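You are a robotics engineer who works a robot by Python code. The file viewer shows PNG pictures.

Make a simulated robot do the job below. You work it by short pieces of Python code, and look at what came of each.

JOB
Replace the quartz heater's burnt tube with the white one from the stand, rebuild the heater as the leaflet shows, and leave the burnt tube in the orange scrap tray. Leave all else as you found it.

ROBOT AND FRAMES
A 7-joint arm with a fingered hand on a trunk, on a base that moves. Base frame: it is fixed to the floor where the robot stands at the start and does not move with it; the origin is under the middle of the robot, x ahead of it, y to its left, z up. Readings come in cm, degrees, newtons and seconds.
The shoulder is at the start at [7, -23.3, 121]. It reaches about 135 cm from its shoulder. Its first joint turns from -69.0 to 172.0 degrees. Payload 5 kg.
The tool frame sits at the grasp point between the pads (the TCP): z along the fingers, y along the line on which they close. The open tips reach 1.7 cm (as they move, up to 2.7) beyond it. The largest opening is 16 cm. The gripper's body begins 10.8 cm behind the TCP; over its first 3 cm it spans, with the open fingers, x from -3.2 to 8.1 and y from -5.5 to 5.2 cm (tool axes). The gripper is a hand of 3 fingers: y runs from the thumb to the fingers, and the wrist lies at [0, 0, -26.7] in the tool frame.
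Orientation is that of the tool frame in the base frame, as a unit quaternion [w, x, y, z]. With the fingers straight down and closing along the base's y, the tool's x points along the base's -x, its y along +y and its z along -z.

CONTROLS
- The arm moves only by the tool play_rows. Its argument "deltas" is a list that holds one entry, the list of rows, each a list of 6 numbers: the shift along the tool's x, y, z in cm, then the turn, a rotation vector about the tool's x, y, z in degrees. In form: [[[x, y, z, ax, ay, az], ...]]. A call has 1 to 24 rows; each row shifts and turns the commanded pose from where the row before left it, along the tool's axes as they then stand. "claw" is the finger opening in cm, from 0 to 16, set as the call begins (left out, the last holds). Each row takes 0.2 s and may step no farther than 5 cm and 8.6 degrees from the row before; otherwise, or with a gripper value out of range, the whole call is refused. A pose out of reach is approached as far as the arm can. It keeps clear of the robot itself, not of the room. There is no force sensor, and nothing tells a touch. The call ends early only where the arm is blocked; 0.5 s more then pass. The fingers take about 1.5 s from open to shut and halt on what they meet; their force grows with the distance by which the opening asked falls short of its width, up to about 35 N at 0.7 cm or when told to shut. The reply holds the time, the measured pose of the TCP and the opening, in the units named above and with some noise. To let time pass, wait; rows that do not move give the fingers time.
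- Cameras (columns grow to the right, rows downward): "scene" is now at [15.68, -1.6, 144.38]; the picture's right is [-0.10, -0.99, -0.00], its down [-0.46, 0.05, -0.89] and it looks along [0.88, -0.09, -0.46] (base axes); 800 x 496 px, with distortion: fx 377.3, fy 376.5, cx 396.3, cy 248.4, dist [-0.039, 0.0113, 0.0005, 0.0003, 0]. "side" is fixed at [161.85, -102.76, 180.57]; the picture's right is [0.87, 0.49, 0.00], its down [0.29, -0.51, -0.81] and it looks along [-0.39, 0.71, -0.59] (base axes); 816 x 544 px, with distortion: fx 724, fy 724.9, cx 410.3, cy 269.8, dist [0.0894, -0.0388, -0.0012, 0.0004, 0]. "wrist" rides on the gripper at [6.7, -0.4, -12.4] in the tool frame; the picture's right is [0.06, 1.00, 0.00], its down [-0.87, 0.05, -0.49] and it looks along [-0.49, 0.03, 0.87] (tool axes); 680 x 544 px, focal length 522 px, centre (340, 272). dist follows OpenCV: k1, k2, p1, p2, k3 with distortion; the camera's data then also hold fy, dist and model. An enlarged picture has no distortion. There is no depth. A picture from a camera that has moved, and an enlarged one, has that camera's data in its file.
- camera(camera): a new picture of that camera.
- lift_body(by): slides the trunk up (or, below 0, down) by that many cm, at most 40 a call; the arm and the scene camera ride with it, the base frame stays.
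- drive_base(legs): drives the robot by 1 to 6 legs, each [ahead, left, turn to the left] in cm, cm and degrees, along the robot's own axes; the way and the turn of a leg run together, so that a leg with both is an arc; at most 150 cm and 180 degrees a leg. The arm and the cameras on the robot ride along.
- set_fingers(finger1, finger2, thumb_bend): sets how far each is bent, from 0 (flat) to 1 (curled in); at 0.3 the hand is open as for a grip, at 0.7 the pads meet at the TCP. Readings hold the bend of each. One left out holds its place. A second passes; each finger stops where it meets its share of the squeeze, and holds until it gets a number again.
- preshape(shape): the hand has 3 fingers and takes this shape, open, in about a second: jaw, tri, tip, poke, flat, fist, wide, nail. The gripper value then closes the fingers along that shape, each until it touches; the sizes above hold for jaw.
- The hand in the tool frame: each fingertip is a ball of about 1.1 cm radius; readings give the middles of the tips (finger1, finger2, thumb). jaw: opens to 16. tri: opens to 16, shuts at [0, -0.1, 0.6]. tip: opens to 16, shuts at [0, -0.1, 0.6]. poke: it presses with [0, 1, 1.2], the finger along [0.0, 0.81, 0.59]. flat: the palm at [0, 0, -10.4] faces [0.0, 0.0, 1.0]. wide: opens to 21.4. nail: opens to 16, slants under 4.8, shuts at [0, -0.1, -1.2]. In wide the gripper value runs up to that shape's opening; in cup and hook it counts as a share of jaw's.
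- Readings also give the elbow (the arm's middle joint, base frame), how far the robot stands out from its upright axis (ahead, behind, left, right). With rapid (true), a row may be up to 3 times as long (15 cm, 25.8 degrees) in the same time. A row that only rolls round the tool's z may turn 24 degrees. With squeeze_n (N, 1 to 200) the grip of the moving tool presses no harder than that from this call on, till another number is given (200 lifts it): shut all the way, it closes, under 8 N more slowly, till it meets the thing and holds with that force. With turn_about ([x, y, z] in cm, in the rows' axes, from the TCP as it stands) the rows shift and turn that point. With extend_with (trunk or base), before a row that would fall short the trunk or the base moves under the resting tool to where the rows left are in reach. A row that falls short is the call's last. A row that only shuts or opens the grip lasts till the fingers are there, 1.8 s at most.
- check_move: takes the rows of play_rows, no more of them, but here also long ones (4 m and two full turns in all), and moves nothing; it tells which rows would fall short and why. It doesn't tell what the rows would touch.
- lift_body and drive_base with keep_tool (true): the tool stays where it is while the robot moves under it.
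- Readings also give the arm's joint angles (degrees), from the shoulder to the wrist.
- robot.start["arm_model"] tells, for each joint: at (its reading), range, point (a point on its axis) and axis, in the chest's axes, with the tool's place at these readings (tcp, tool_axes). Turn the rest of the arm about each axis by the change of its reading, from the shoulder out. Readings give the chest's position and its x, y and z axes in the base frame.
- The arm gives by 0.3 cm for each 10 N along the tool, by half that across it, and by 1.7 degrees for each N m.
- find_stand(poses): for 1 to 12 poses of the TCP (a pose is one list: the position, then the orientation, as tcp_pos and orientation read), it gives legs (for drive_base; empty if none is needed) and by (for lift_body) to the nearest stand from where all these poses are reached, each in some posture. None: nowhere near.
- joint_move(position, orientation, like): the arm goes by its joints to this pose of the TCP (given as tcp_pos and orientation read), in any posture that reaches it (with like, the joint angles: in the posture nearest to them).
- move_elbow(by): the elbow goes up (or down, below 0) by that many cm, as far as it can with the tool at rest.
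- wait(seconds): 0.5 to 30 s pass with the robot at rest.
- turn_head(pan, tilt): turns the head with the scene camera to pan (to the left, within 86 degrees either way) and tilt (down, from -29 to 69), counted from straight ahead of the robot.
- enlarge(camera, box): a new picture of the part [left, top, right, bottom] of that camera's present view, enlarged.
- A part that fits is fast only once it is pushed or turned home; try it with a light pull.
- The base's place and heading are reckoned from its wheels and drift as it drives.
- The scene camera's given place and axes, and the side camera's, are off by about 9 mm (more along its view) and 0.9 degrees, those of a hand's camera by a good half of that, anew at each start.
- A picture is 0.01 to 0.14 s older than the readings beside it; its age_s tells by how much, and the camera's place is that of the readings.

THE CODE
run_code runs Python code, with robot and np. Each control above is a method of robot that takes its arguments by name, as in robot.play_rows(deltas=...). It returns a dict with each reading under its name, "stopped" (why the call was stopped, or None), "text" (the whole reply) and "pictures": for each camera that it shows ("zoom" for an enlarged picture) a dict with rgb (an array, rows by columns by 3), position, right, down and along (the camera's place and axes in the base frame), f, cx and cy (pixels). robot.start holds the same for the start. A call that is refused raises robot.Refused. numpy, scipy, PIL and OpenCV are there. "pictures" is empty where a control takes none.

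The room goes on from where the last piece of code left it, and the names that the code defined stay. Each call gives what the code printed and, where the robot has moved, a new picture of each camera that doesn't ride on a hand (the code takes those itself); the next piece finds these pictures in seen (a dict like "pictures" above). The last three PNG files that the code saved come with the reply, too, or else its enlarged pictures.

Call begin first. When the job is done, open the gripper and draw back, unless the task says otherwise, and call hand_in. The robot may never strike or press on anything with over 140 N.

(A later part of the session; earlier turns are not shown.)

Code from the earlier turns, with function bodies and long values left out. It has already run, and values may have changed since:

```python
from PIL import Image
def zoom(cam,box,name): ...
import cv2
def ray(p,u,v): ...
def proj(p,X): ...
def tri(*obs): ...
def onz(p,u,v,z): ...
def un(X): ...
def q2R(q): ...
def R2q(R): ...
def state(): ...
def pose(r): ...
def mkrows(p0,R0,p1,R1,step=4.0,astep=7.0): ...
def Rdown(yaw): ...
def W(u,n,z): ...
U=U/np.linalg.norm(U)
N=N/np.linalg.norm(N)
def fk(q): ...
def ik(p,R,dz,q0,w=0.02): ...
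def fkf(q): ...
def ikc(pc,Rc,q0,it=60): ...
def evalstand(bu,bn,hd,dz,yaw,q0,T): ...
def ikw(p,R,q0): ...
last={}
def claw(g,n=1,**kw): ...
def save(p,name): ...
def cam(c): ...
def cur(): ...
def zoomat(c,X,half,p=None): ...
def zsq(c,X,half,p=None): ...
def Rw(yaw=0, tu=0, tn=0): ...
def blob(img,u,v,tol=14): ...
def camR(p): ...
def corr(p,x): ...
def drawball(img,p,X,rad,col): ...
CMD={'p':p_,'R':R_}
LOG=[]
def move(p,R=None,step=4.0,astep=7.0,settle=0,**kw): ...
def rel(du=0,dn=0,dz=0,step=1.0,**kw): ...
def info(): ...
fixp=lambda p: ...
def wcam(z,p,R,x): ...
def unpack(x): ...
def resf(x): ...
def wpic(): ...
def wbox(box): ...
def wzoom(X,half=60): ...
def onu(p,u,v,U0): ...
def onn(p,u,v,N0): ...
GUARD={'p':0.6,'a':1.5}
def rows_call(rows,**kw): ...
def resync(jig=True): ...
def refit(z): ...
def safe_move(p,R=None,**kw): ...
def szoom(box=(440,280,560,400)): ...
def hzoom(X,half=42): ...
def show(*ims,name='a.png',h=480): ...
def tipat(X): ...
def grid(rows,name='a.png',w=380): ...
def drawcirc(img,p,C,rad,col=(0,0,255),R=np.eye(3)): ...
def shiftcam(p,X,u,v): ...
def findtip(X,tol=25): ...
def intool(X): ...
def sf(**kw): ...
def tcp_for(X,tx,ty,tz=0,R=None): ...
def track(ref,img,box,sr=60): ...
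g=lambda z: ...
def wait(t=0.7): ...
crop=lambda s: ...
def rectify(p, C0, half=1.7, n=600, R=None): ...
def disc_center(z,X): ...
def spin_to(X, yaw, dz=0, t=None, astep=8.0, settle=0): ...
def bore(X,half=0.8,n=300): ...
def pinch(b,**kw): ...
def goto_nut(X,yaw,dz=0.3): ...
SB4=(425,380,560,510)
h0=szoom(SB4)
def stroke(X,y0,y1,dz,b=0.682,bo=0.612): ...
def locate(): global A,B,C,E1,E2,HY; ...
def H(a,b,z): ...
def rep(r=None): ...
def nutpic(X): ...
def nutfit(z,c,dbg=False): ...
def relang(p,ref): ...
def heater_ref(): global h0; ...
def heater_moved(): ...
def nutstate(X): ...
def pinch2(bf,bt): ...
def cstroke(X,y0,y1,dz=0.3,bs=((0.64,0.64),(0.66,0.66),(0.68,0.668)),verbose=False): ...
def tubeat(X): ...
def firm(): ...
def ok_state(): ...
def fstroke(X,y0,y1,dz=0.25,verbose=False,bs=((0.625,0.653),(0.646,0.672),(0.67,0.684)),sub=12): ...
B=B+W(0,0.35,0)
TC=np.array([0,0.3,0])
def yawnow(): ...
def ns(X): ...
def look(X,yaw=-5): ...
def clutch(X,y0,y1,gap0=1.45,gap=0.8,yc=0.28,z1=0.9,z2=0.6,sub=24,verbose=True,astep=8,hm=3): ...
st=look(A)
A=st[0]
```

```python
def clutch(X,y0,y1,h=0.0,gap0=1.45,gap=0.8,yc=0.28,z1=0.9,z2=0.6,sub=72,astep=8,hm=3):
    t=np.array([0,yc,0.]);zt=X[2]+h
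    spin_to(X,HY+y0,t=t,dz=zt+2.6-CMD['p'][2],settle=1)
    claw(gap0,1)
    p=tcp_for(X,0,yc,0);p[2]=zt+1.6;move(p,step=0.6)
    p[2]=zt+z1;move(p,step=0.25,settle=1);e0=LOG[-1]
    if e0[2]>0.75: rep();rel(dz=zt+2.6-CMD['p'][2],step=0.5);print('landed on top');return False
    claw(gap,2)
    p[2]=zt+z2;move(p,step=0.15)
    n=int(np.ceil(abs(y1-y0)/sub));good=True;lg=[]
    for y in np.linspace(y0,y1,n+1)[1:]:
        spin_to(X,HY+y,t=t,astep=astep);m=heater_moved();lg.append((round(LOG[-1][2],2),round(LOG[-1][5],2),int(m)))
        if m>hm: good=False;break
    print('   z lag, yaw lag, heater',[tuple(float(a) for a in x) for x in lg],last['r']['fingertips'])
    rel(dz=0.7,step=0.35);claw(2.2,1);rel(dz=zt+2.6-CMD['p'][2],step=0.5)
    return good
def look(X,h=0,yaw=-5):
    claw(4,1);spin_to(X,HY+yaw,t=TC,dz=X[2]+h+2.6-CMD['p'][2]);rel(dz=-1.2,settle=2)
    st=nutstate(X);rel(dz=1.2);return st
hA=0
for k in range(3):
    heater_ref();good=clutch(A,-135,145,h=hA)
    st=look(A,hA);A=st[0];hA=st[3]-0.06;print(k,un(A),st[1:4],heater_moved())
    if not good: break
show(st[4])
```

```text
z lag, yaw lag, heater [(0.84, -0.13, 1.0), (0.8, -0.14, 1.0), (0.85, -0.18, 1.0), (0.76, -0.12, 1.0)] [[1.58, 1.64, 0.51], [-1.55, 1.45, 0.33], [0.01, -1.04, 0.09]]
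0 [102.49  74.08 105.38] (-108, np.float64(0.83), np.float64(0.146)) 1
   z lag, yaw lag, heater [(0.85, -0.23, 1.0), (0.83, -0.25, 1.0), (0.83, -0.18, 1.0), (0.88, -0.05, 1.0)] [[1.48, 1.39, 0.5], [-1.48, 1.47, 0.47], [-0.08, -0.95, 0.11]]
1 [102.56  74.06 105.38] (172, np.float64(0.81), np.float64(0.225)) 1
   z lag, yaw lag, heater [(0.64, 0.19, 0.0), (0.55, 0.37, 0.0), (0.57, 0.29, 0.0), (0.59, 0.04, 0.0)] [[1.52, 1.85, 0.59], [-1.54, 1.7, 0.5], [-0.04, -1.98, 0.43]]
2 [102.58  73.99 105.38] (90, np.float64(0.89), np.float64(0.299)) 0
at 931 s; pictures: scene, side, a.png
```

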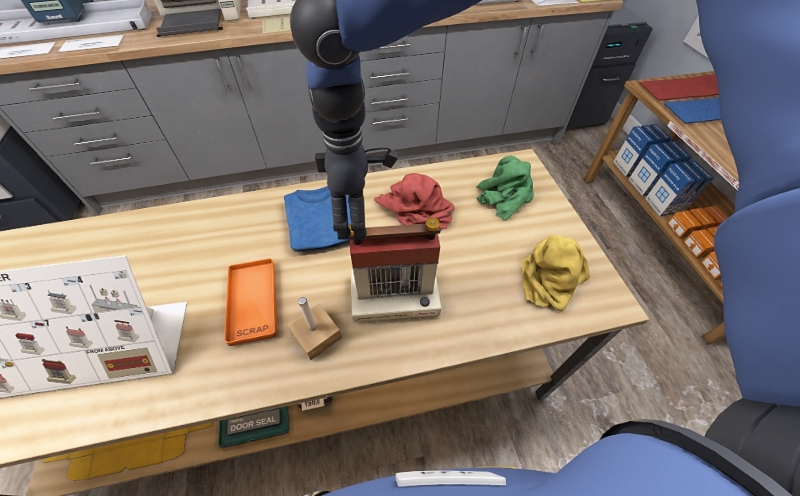

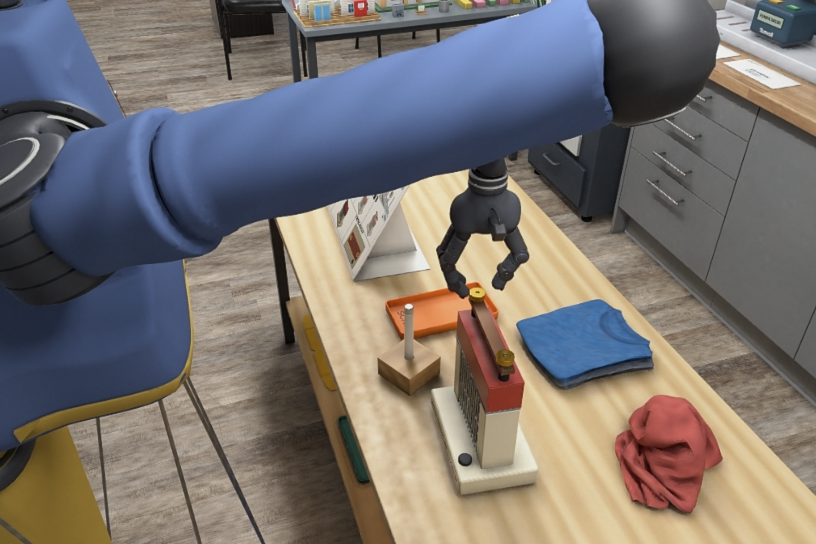

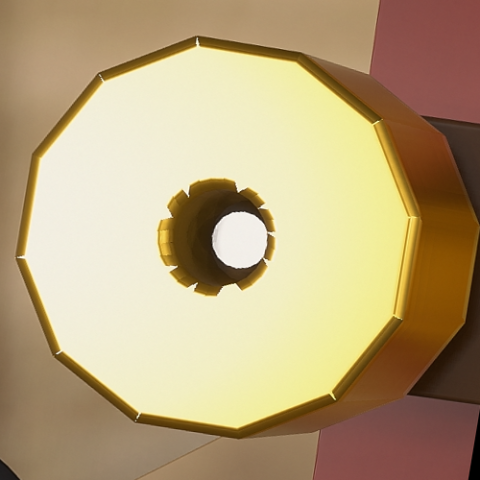

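```python
def gold_top(box,around,X):
    s=szoom(box);hsv=cv2.cvtColor(s['rgb'],cv2.COLOR_RGB2HSV)
    m=((hsv[...,0]>=19)&(hsv[...,0]<=32)&(hsv[...,1]>125)).astype(np.uint8);m=cv2.morphologyEx(m,cv2.MORPH_OPEN,np.ones((5,5),np.uint8));m=cv2.morphologyEx(m,cv2.MORPH_CLOSE,np.ones((9,9),np.uint8))
    n,lab,st,ce=cv2.connectedComponentsWithStats(m);i=1+st[1:,4].argmax()
    mm=lab==i;x0,w=st[i,0],st[i,2];cols=range(x0+int(w*.2),x0+int(w*.8))
    top=np.mean([np.nonzero(mm[:,c])[0].min() for c in cols])
    k=(proj(s,X)-proj(s,X+[0,0,1]))[1]
    return top,x0+w/2,k,s,w
SBA=(445,270,515,330)
t0,x0,k,s,w=gold_top(SBA,None,A);print(t0,x0,k,w);hA0=0.299-0.06
def clutch2(X,y0,y1,h,**kw):
    a=dict(gap0=1.5,gap=1.0,z1=1.0,z2=0.8,sub=140);a.update(kw);return clutch(X,y0,y1,h=h,**a)
ims=[s]
for i in range(5):
    heater_ref();good=clutch2(A,-135,145,hA)
    spin_to(A,HY-20,t=TC,dz=0.8,astep=8.4);t,x,k,s,w=gold_top(SBA,None,A);hn=hA0+(t0-t)/k;print(i,round(hn,3),round(x-x0,1),w)
    rose=hn-hA;hA=hn
    if not good or rose<0.035: break
show(ims[0],s)
```

```text
159.63953488372093 387.5 42.67003517437473 143
   z lag, yaw lag, heater [(0.64, 0.11, 1.0), (0.55, 0.28, 1.0)] [[1.47, 1.54, 0.53], [-1.51, 1.51, 0.53], [0.04, -1.02, 0.07]]
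0 0.314 -1.5 144
   z lag, yaw lag, heater [(0.76, 0.48, 1.0), (0.54, 0.12, 1.0)] [[1.46, 1.26, 0.41], [-1.45, 1.64, 0.56], [-0.06, -1.13, 0.11]]
1 0.391 -2.0 143
   z lag, yaw lag, heater [(0.28, 0.37, 0.0), (0.36, 0.2, 0.0)] [[1.53, 1.75, 0.6], [-1.45, 1.85, 0.63], [-0.05, -2.0, 0.37]]
2 0.403 -4.0 145
at 1001 s; pictures: scene, side, a.png
```

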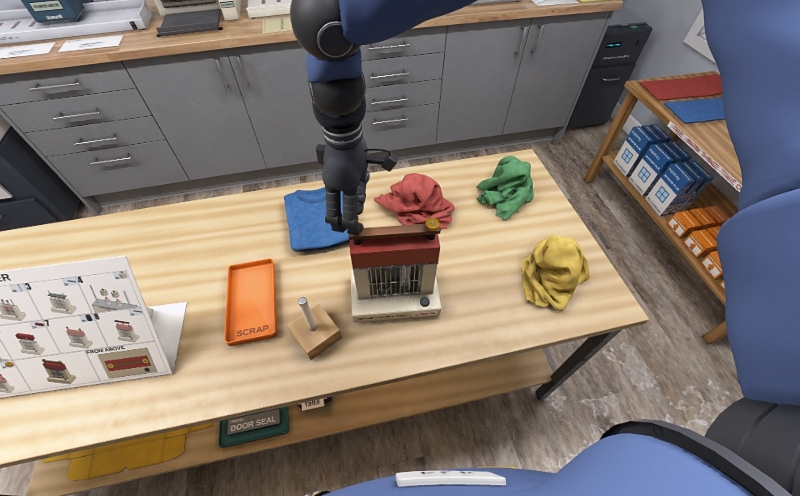

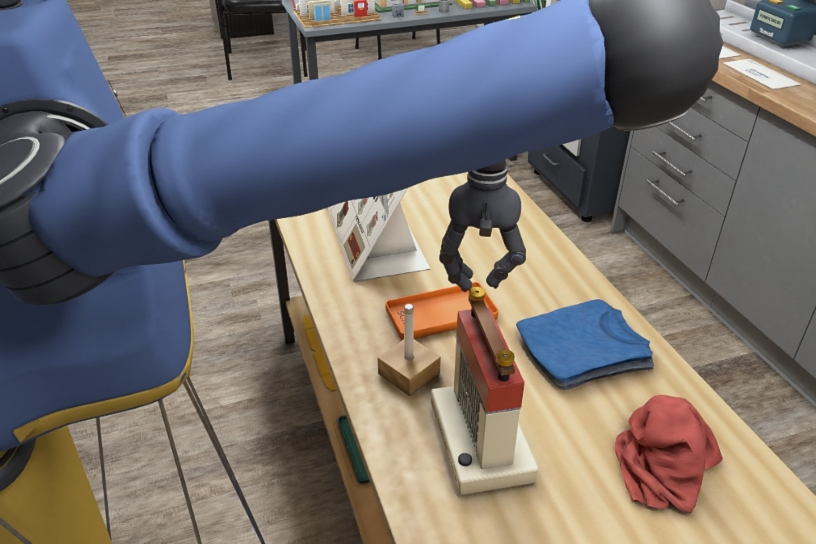

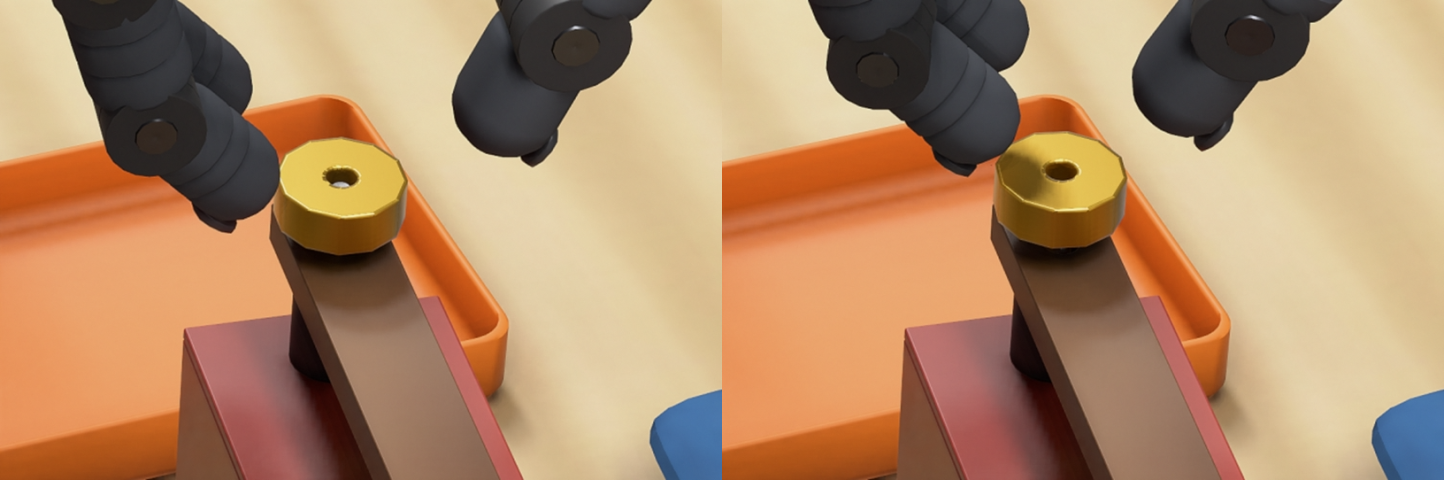

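```python
st=look(A,h=hA);print(st[:4])
p=wpic();s=szoom((400,230,680,460));z=wzoom(A+[0,0,0.4],3)
show(p['rgb'],s['rgb'],z['rgb'])
```

```text
(array([125.74, -14.09, 105.38]), -156, np.float64(0.78), np.float64(0.478))
at 1005 s; pictures: scene, side, a.png
```

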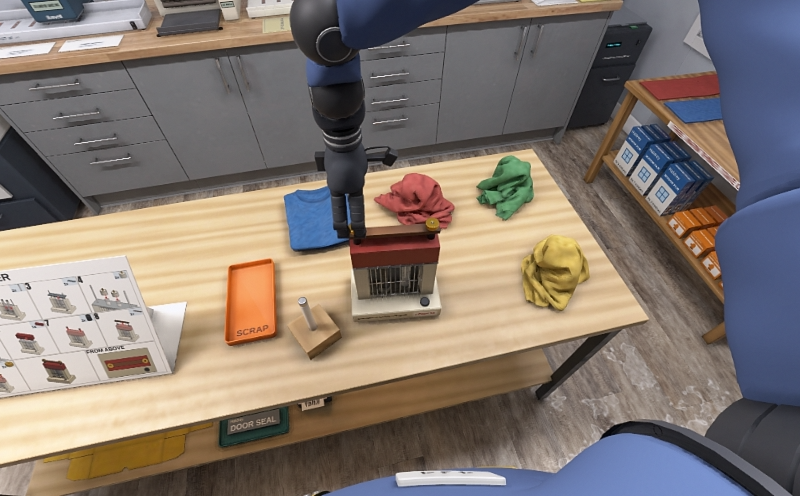

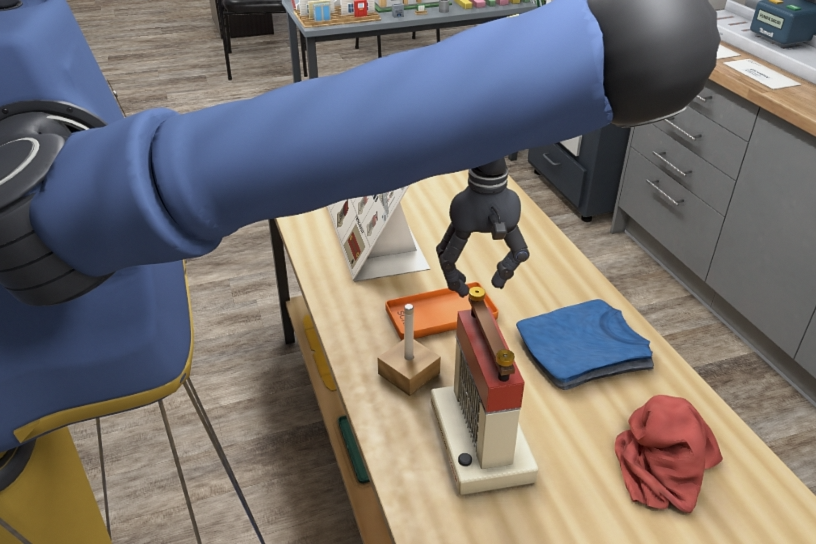

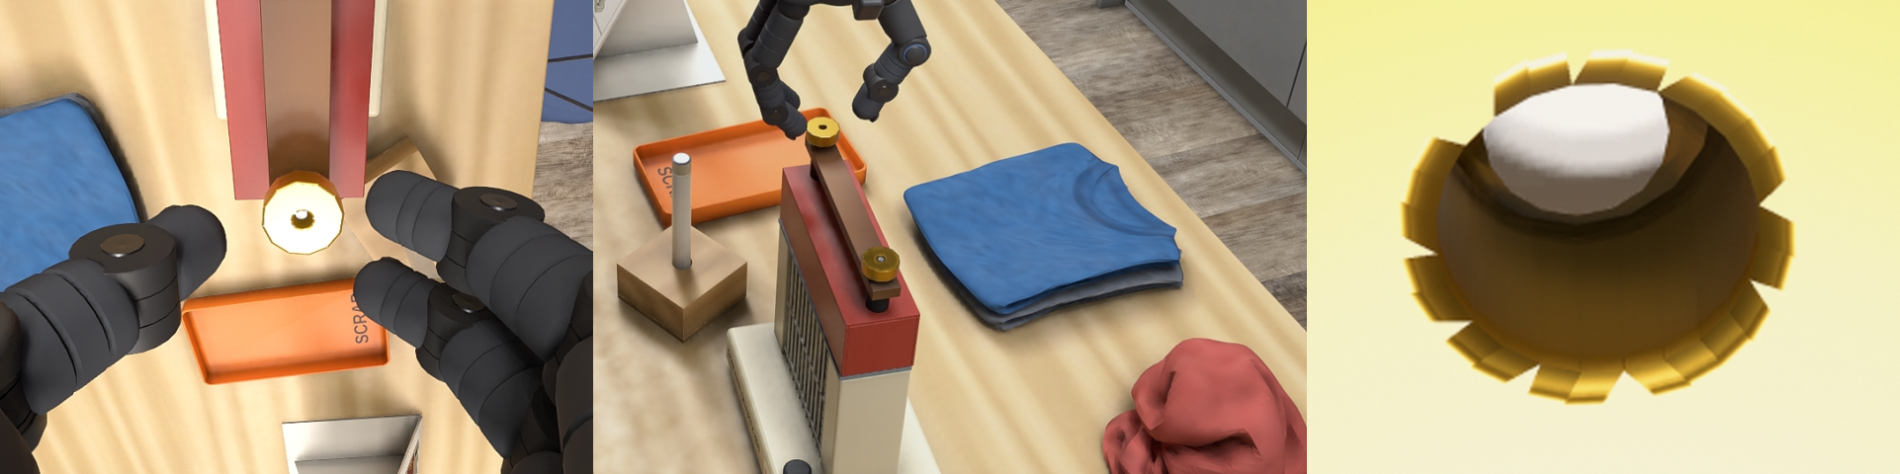

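```python
print(GUARD)
heater_ref()
a0=st[1]
ok=clutch(A,-135,145,h=hA)
st=look(A,h=hA);print(ok,st[:4])
top=gold_top(SBA,None,A);print(top[:3], hA0+(t0-top[0])/top[2])
z=wzoom(A+[0,0,0.4],3);show(wpic()['rgb'],top[3]['rgb'],st[4])
```

```text
{'p': 2.2, 'a': 2.2}
   z lag, yaw lag, heater [(0.77, 0.28, 0.0), (0.84, 0.48, 0.0), (0.76, 0.4, 0.0), (0.84, 0.2, 0.0)] [[1.46, 1.51, 0.51], [-1.53, 1.41, 0.45], [-0.02, -1.03, 0.12]]
True (array([125.76, -14.08, 105.38]), 126, np.float64(0.83), np.float64(0.475))
(np.float64(152.87058823529412), np.float64(386.0), np.float64(42.67003517437473)) 0.3976346629611372
at 1032 s; pictures: scene, side, a.png
```

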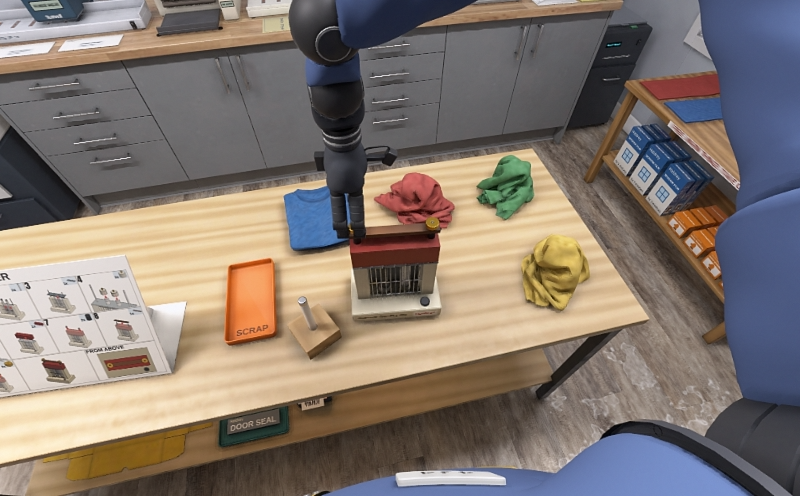

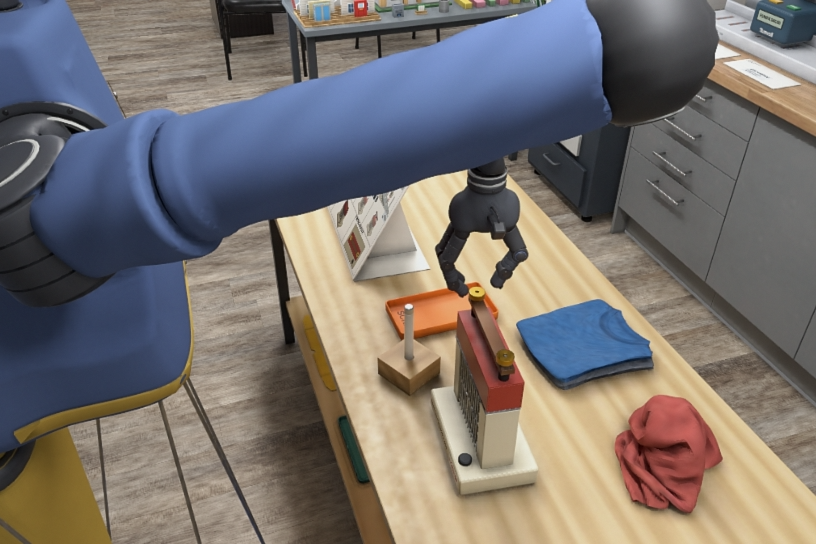

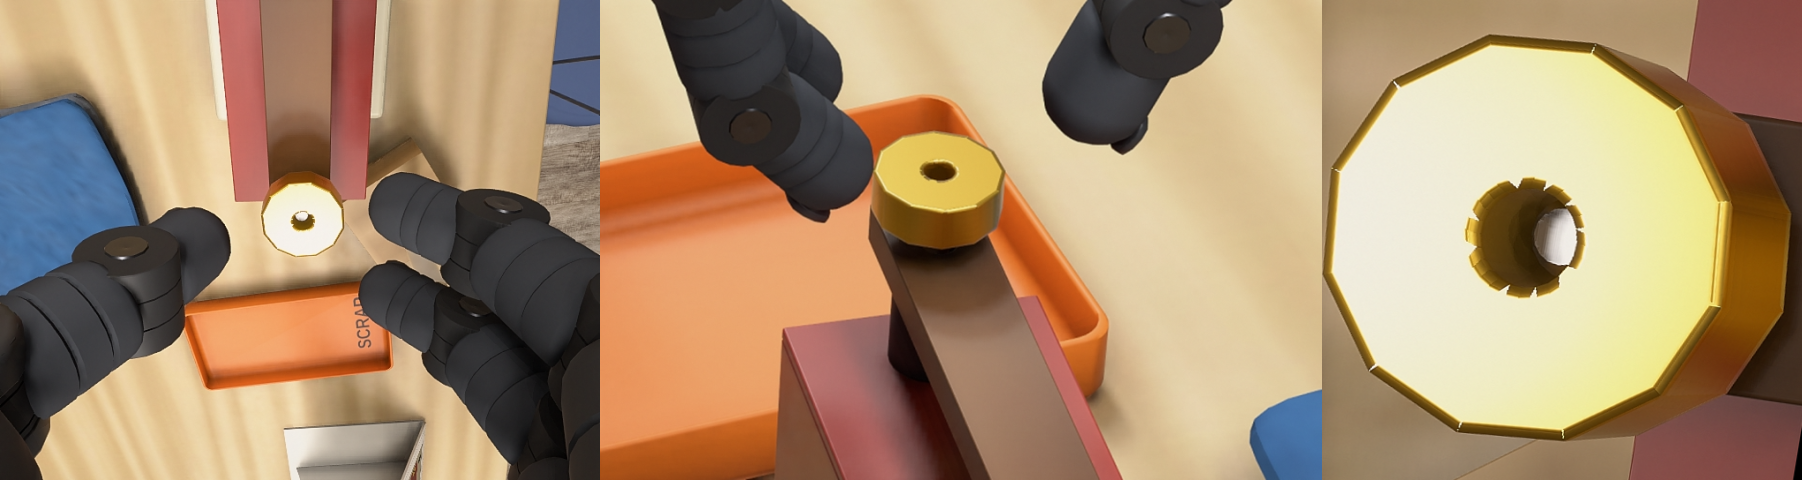

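```python
def rectany(p,C0,hu,hn,ppc=10):
    su=np.linspace(-hu,hu,int(2*hu*ppc));sn=np.linspace(hn,-hn,int(2*hn*ppc));gu,gn=np.meshgrid(su,sn)
    P=C0+gu.reshape(-1,1)*U+gn.reshape(-1,1)*N
    uv=proj(p,P).astype(np.float32).reshape(len(sn),len(su),2)
    return cv2.remap(p['rgb'],uv[...,0],uv[...,1],cv2.INTER_CUBIC)
def gridlines(im,C0,hu,hn,ppc,stp=10,col=(0,0,255)):
    c=un(C0);im=im.copy()
    for u in np.arange(np.ceil((c[0]-hu)/stp)*stp,c[0]+hu,stp):
        x=int((u-c[0]+hu)*ppc);cv2.line(im,(x,0),(x,im.shape[0]),col,1);cv2.putText(im,'%g'%u,(x+2,12),0,0.45,col,1)
    for n in np.arange(np.ceil((c[1]-hn)/stp)*stp,c[1]+hn,stp):
        y=int((c[1]+hn-n)*ppc);cv2.line(im,(0,y),(im.shape[1],y),col,1);cv2.putText(im,'%g'%n,(2,y-2),0,0.45,col,1)
    return im
p=cam('scene');C0=W(112,80,76.8)
im=gridlines(rectany(p,C0,62,36,12),C0,62,36,12);Image.fromarray(im).save('a.png')
```

```text
at 1032 s; pictures: a.png
```

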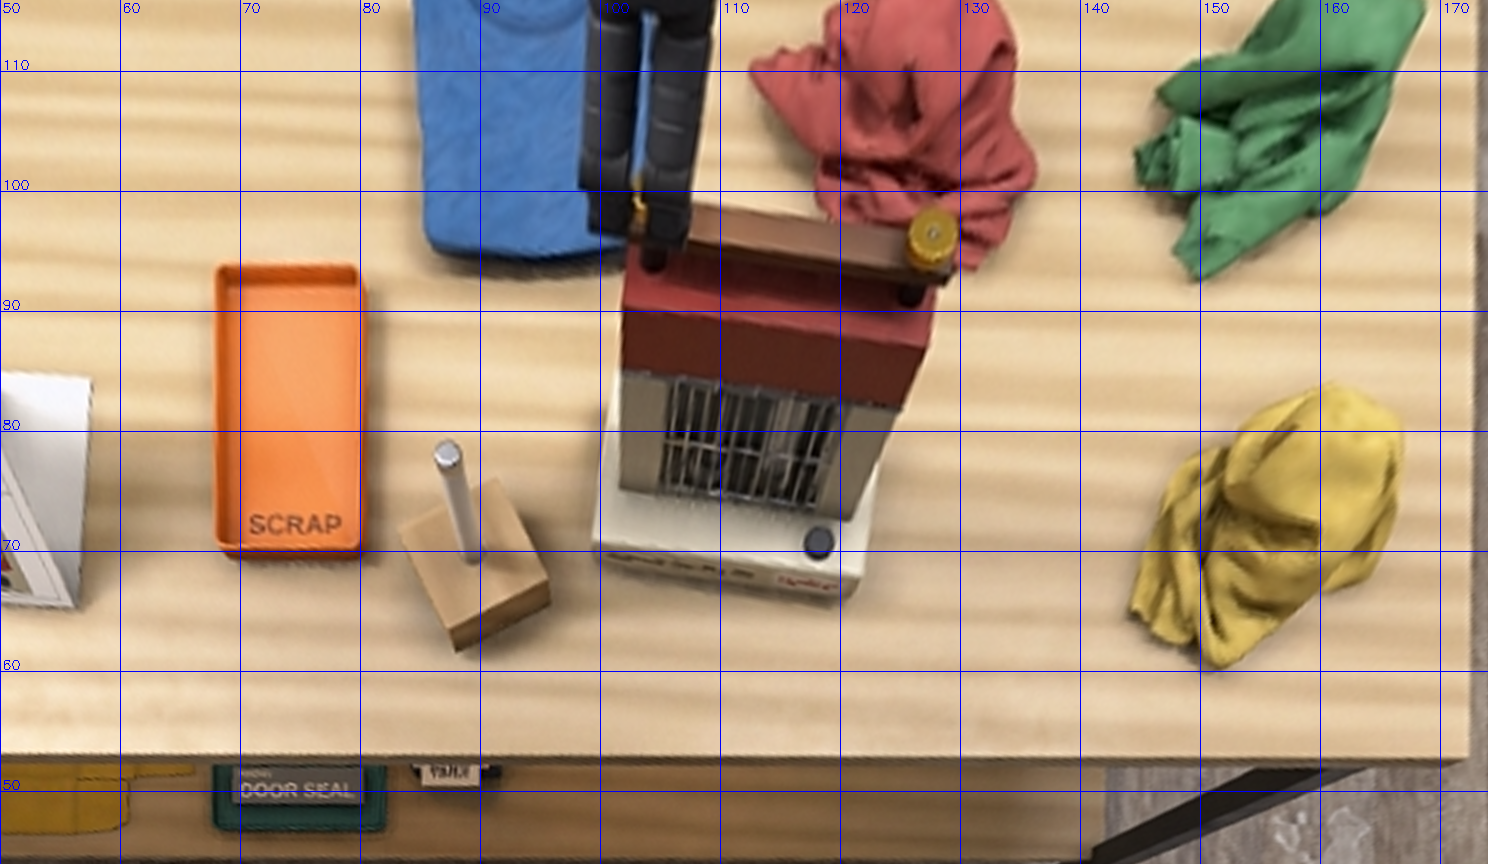

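```python
rel(dz=1.5)
move(np.r_[B[:2],110.5]-Rw(HY-5)@TC*[1,1,0],Rw(HY-5),settle=1)
st=look(B);print(un(st[0]),st[1:4]);B=st[0]
st=look(B);print(un(st[0]),st[1:4]);B=st[0]
heater_ref()
show(wpic(),h0,st[4])
```

```text
[118.02  71.91 105.38] (172, np.float64(0.72), np.float64(0.049))
[118.04  71.9  105.38] (170, np.float64(0.74), np.float64(0.048))
at 1040 s; pictures: scene, side, a.png
```

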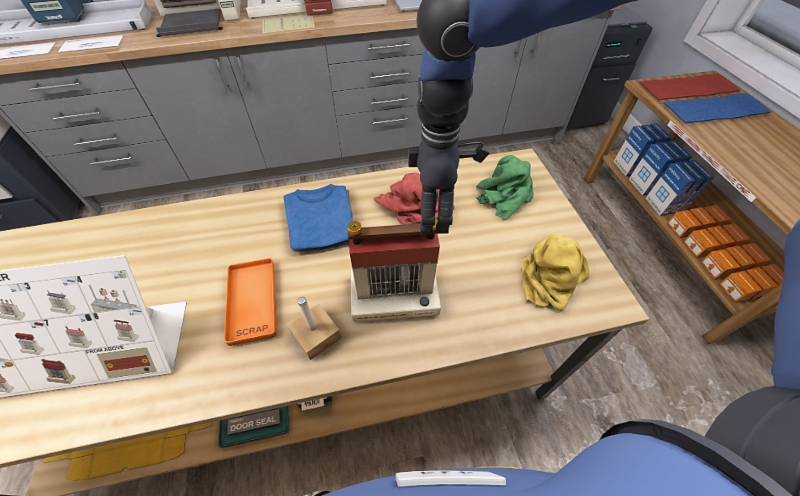

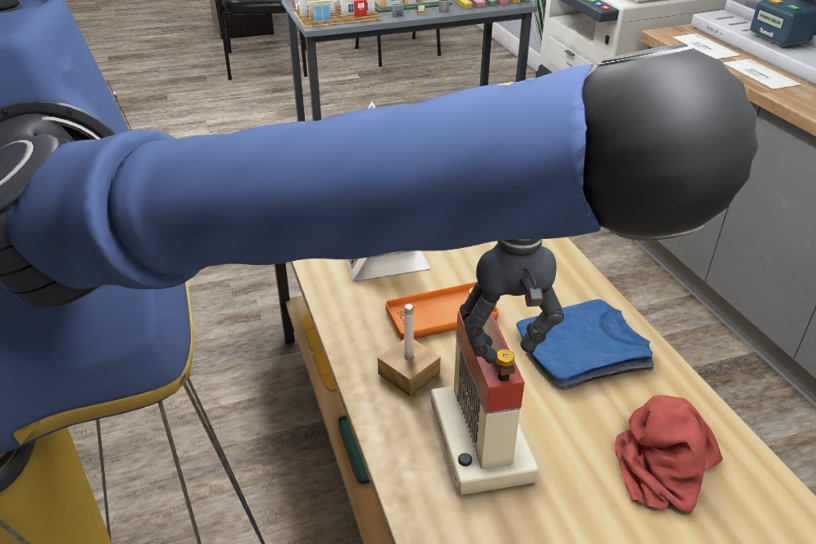

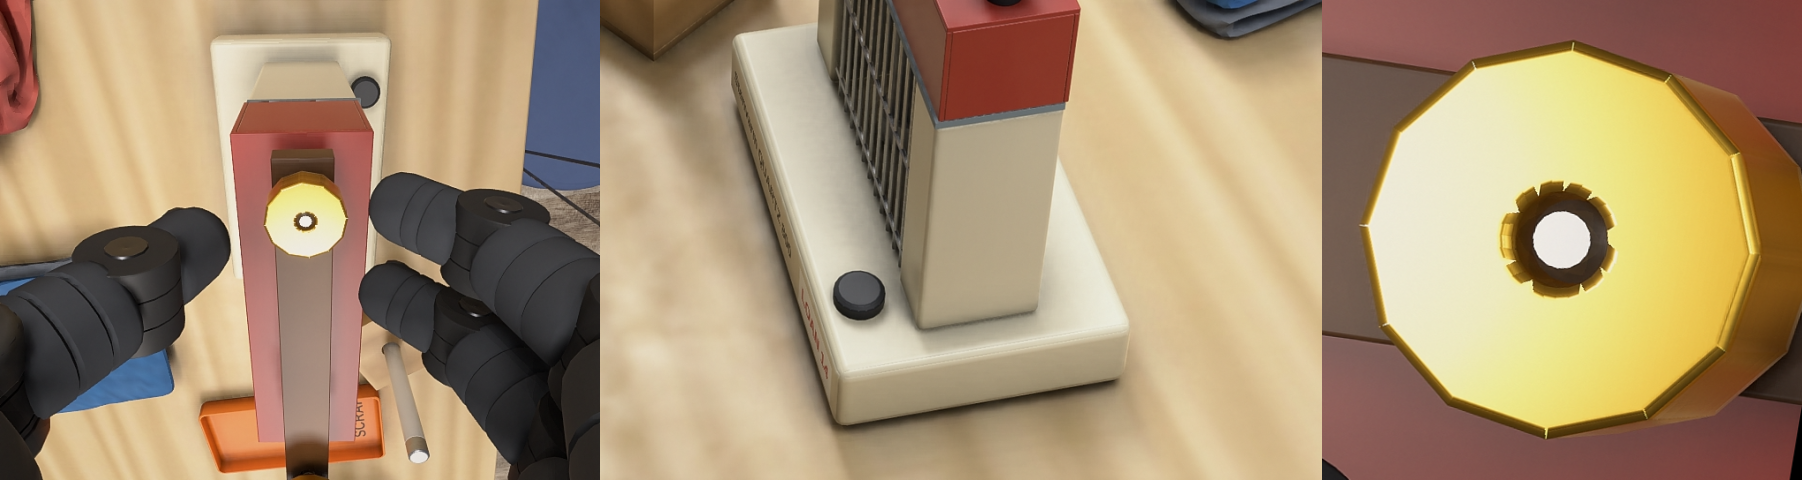

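```python
ok=clutch(B,-135,145,h=0)
st=look(B);print(ok,un(st[0]),st[1:4])
show(wpic(),szoom(SB4),st[4])
```

```text
z lag, yaw lag, heater [(0.8, 0.03, 0.0), (0.83, 0.11, 0.0), (0.82, 0.18, 0.0), (0.85, 0.36, 0.0)] [[1.55, 1.52, 0.5], [-1.49, 1.41, 0.48], [-0.05, -1.03, 0.01]]
True [118.08  71.81 105.38] (90, np.float64(0.88), np.float64(0.111))
at 1067 s; pictures: scene, side, a.png
```

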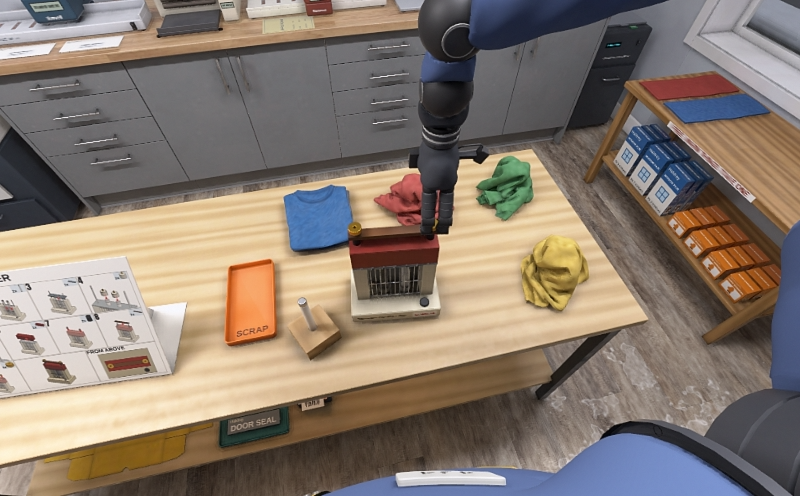

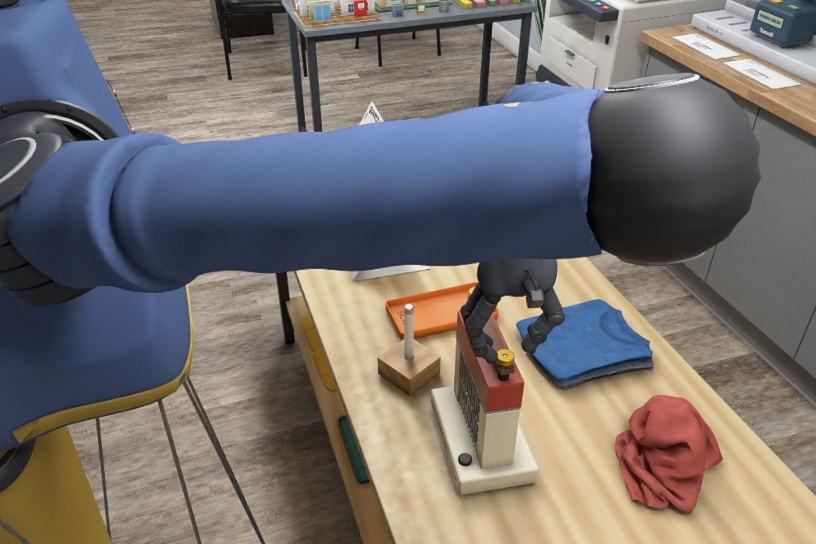

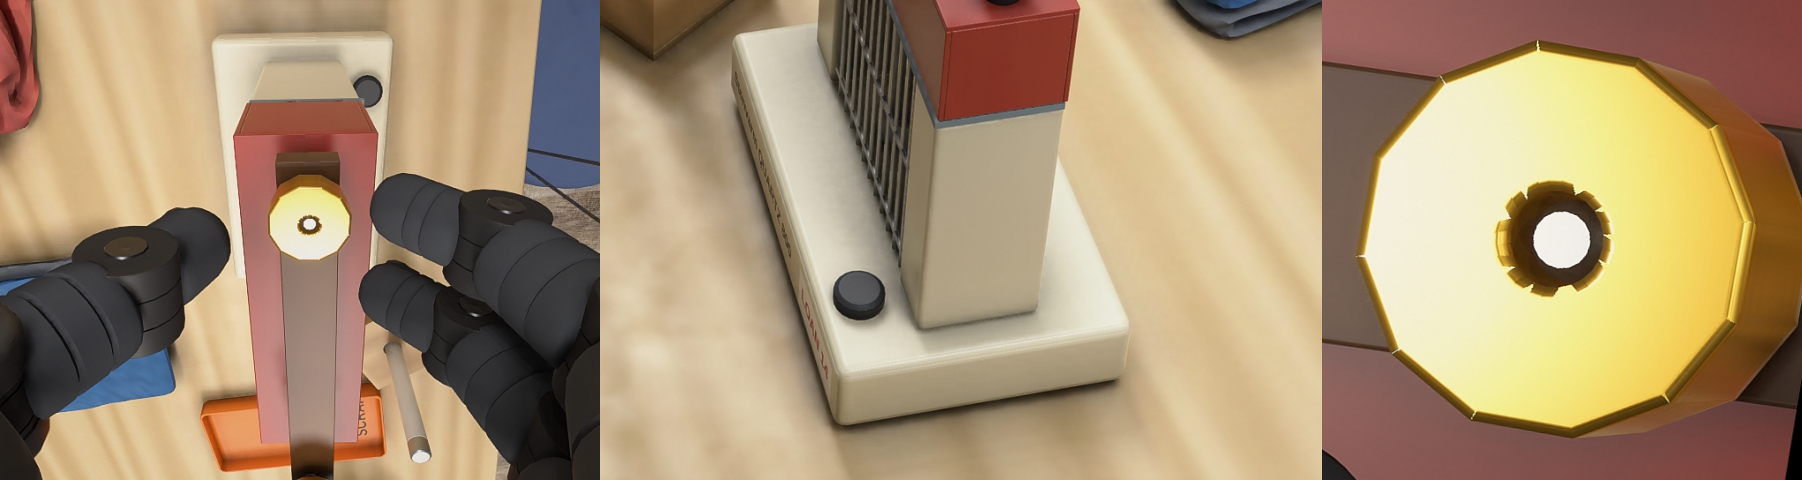

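```python
B=st[0];hB=st[3]-0.075
for k in range(3):
    ok=clutch(B,-135,145,h=hB)
    st=look(B,h=hB);print(ok,un(st[0]),st[1:4],last['r'].get('joints',None) or [k for k in last['r'] if 'joint' in k])
    hB=st[3]-0.075
    if st[3]<0.27: B=st[0]
    if not ok: break
print(last['r']['text'])
show(wpic(),szoom(SB4),st[4])
```

```text
z lag, yaw lag, heater [(0.79, 0.44, 1.0), (0.81, 0.22, 1.0), (0.81, 0.29, 1.0), (0.8, 0.85, 1.0)] [[1.53, 1.62, 0.55], [-1.44, 1.4, 0.49], [0.01, -0.98, 0.11]]
True [117.99  71.8  105.38] (10, np.float64(0.93), np.float64(0.192)) ['joint angles', "joints allow a turn about the tool's z of"]
   z lag, yaw lag, heater [(-0.03, 0.28, 1.0), (0.18, 0.37, 1.0), (0.15, 0.87, 1.0), (0.17, 0.85, 1.0)] [[1.52, 1.53, 0.53], [-1.49, 1.9, 0.6], [0.01, -1.79, 0.42]]
True [118.04  71.85 105.38] (-70, np.float64(0.83), np.float64(0.275)) ['joint angles', "joints allow a turn about the tool's z of"]
   z lag, yaw lag, heater [(0.0, 0.7, 1.0), (0.14, 0.37, 1.0), (0.02, 0.65, 1.0), (-0.04, 0.85, 1.0)] [[1.47, 1.56, 0.59], [-1.53, 1.85, 0.54], [-0.02, -1.78, 0.46]]
True [118.06  71.86 105.38] (-158, np.float64(0.72), np.float64(0.365)) ['joint angles', "joints allow a turn about the tool's z of"]
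time: 1147.1
tcp_pos: [135.98, -25.51, 107.91]
orientation: [0.0, 0.893, -0.45, -0.001]
finger_gap: 3.97
shape: jaw
bend: [0.6, 0.6, 0.6]
fingertips: [[1.43, 3.02, 0.65], [-1.43, 3.07, 0.55], [-0.09, -3.23, 0.54]]
joint angles: [113.3, 39.4, -119.4, 125.1, -68.5, 6.5, 2.6]
elbow: [155.46, -60.16, 159.24]
joints allow a turn about the tool's z of: [170.0, -170.0]
trunk travel left (down, up): [-82.2, 11.8]
robot x, y, heading: [79.9, -57.66, 46.7]
stands out: [70.2, 28.0, 28.0, 66.5]
chest position: [80.81, -57.72, 143.18]
chest axes: [[0.6843, 0.7292, -0.0042], [-0.7292, 0.6843, 0.0039], [0.0057, 0.0004, 1.0]]
head pan, tilt: [-11.9, 52.1]
at 1147 s; pictures: scene, side, a.png
```

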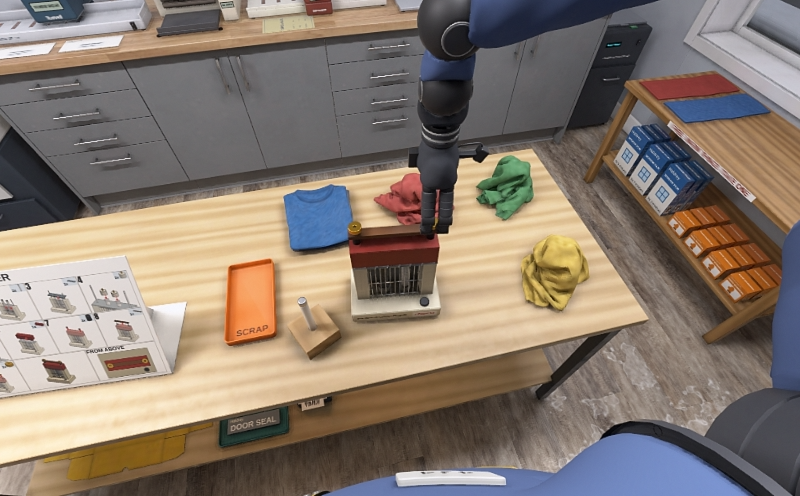

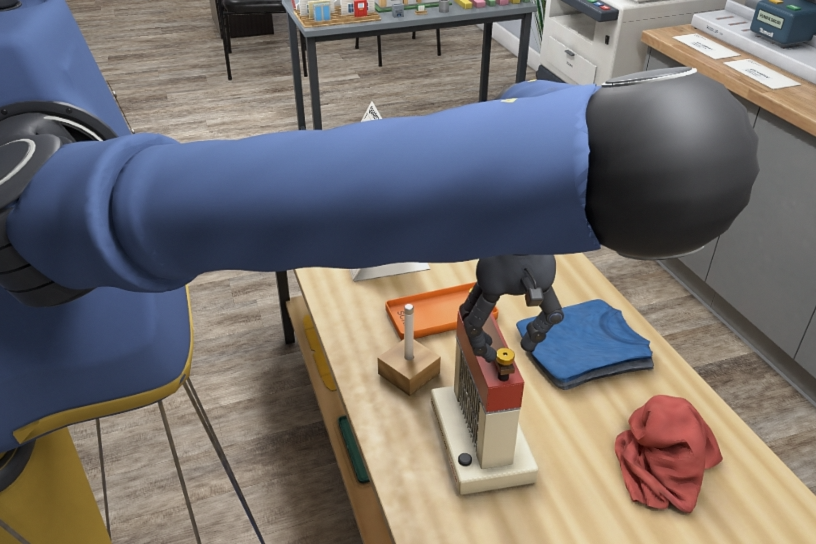

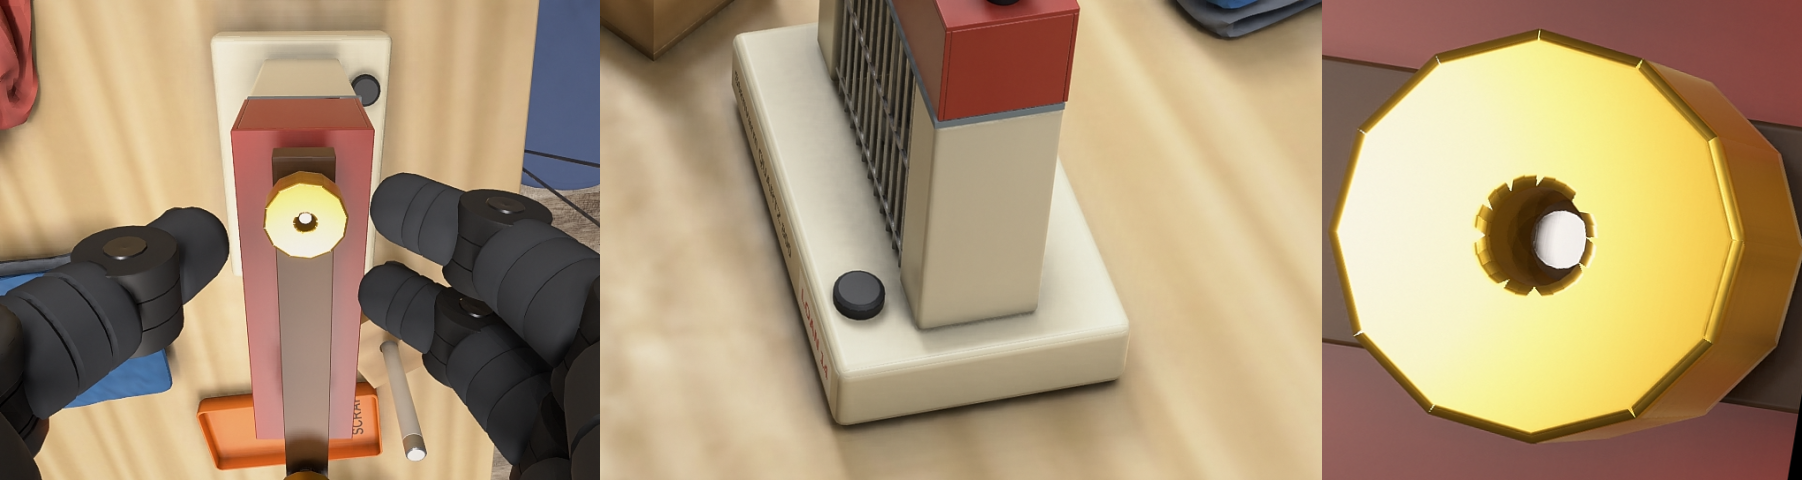

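```python
for k in range(2):
    ok=clutch(B,-135,145,h=hB)
    st=look(B,h=hB);print(ok,un(st[0]),st[1:4],last['r']['joint angles'])
    hB=st[3]-0.075
    if not ok: break
show(wpic(),szoom(SB4),st[4])
```

```text
z lag, yaw lag, heater [(0.13, 0.7, 1.0), (0.16, 0.84, 1.0), (0.1, 0.65, 1.0), (-0.06, 0.85, 1.0)] [[1.56, 1.85, 0.62], [-1.47, 1.79, 0.6], [-0.02, -1.88, 0.42]]
True [118.09  71.87 105.38] (124, np.float64(0.7), np.float64(0.464)) [111.9, 40.1, -117.2, 125.0, -70.3, 6.3, 2.3]
   z lag, yaw lag, heater [(0.29, 0.95, 1.0), (0.4, 0.73, 1.0), (0.3, 1.12, 1.0), (0.26, 1.01, 1.0)] [[1.53, 1.55, 0.54], [-1.5, 1.89, 0.56], [0.04, -1.78, 0.43]]
True [118.14  71.75 105.38] (50, np.float64(0.91), np.float64(0.541)) [113.4, 39.6, -118.9, 125.2, -69.0, 6.7, 2.4]
at 1201 s; pictures: scene, side, a.png
```

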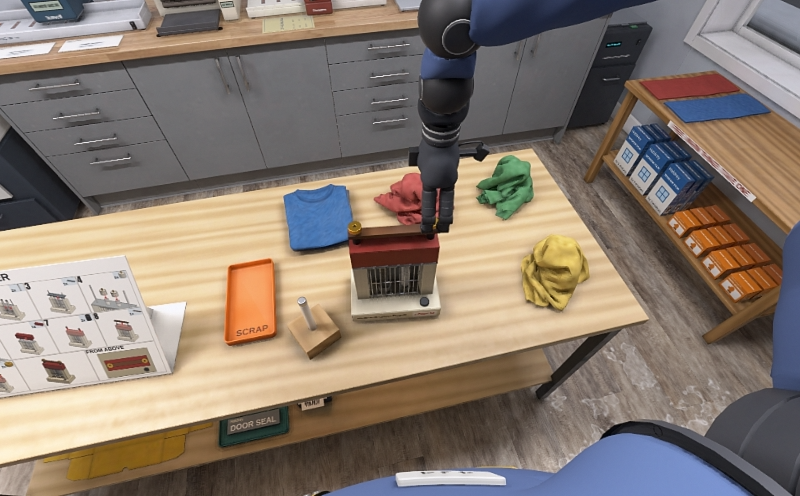

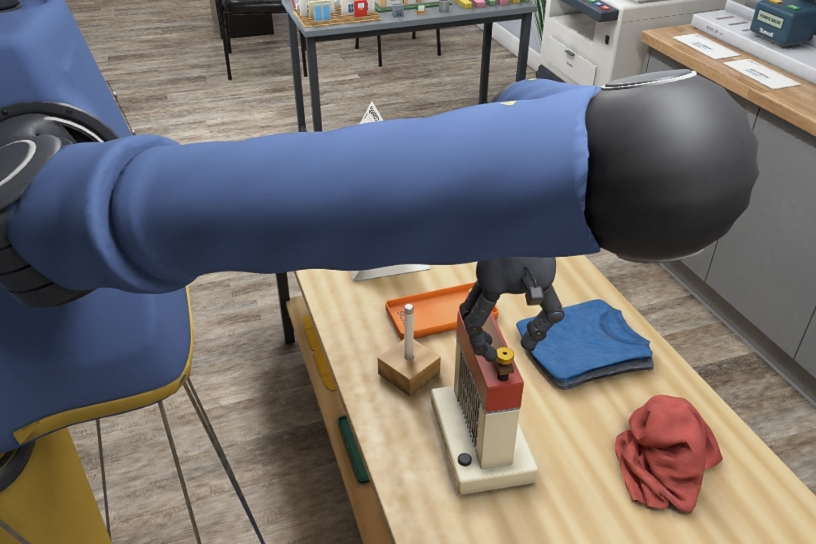

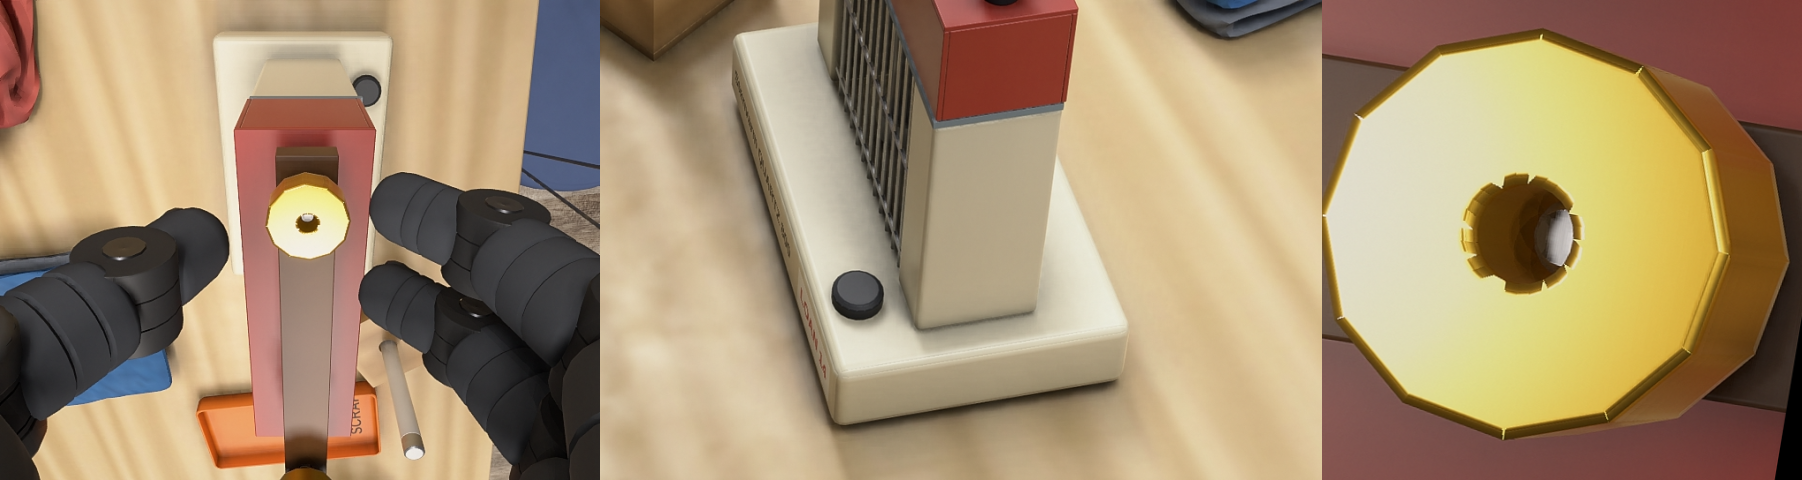

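```python
SBB=(470,335,540,395)
tb=gold_top(SBB,None,B);print(tb[:3])
ok=clutch(B,-135,145,h=hB)
tb2=gold_top(SBB,None,B);print(tb2[:3])
try:
    st=look(B,h=hB);print(ok,un(st[0]),st[1:4])
except Exception as e: print('look',e)
tb3=gold_top(SBB,None,B);print(tb3[:3])
show(wzoom(B,64),tb[3],tb3[3])
```

```text
(np.float64(113.20430107526882), np.float64(413.0), np.float64(44.55835557604678))
   z lag, yaw lag, heater [(0.09, 1.27, 2.0), (0.13, 1.35, 2.0), (0.16, 1.01, 2.0), (0.13, 1.33, 2.0)] [[1.53, 1.49, 0.53], [-1.52, 1.9, 0.53], [0.07, -1.77, 0.34]]
(np.float64(112.75), np.float64(391.5), np.float64(44.55835557604678))
True [118.15  71.73 105.38] (-36, np.float64(0.89), np.float64(0.542))
(np.float64(113.91397849462365), np.float64(412.0), np.float64(44.55835557604678))
at 1228 s; pictures: scene, side, a.png
```

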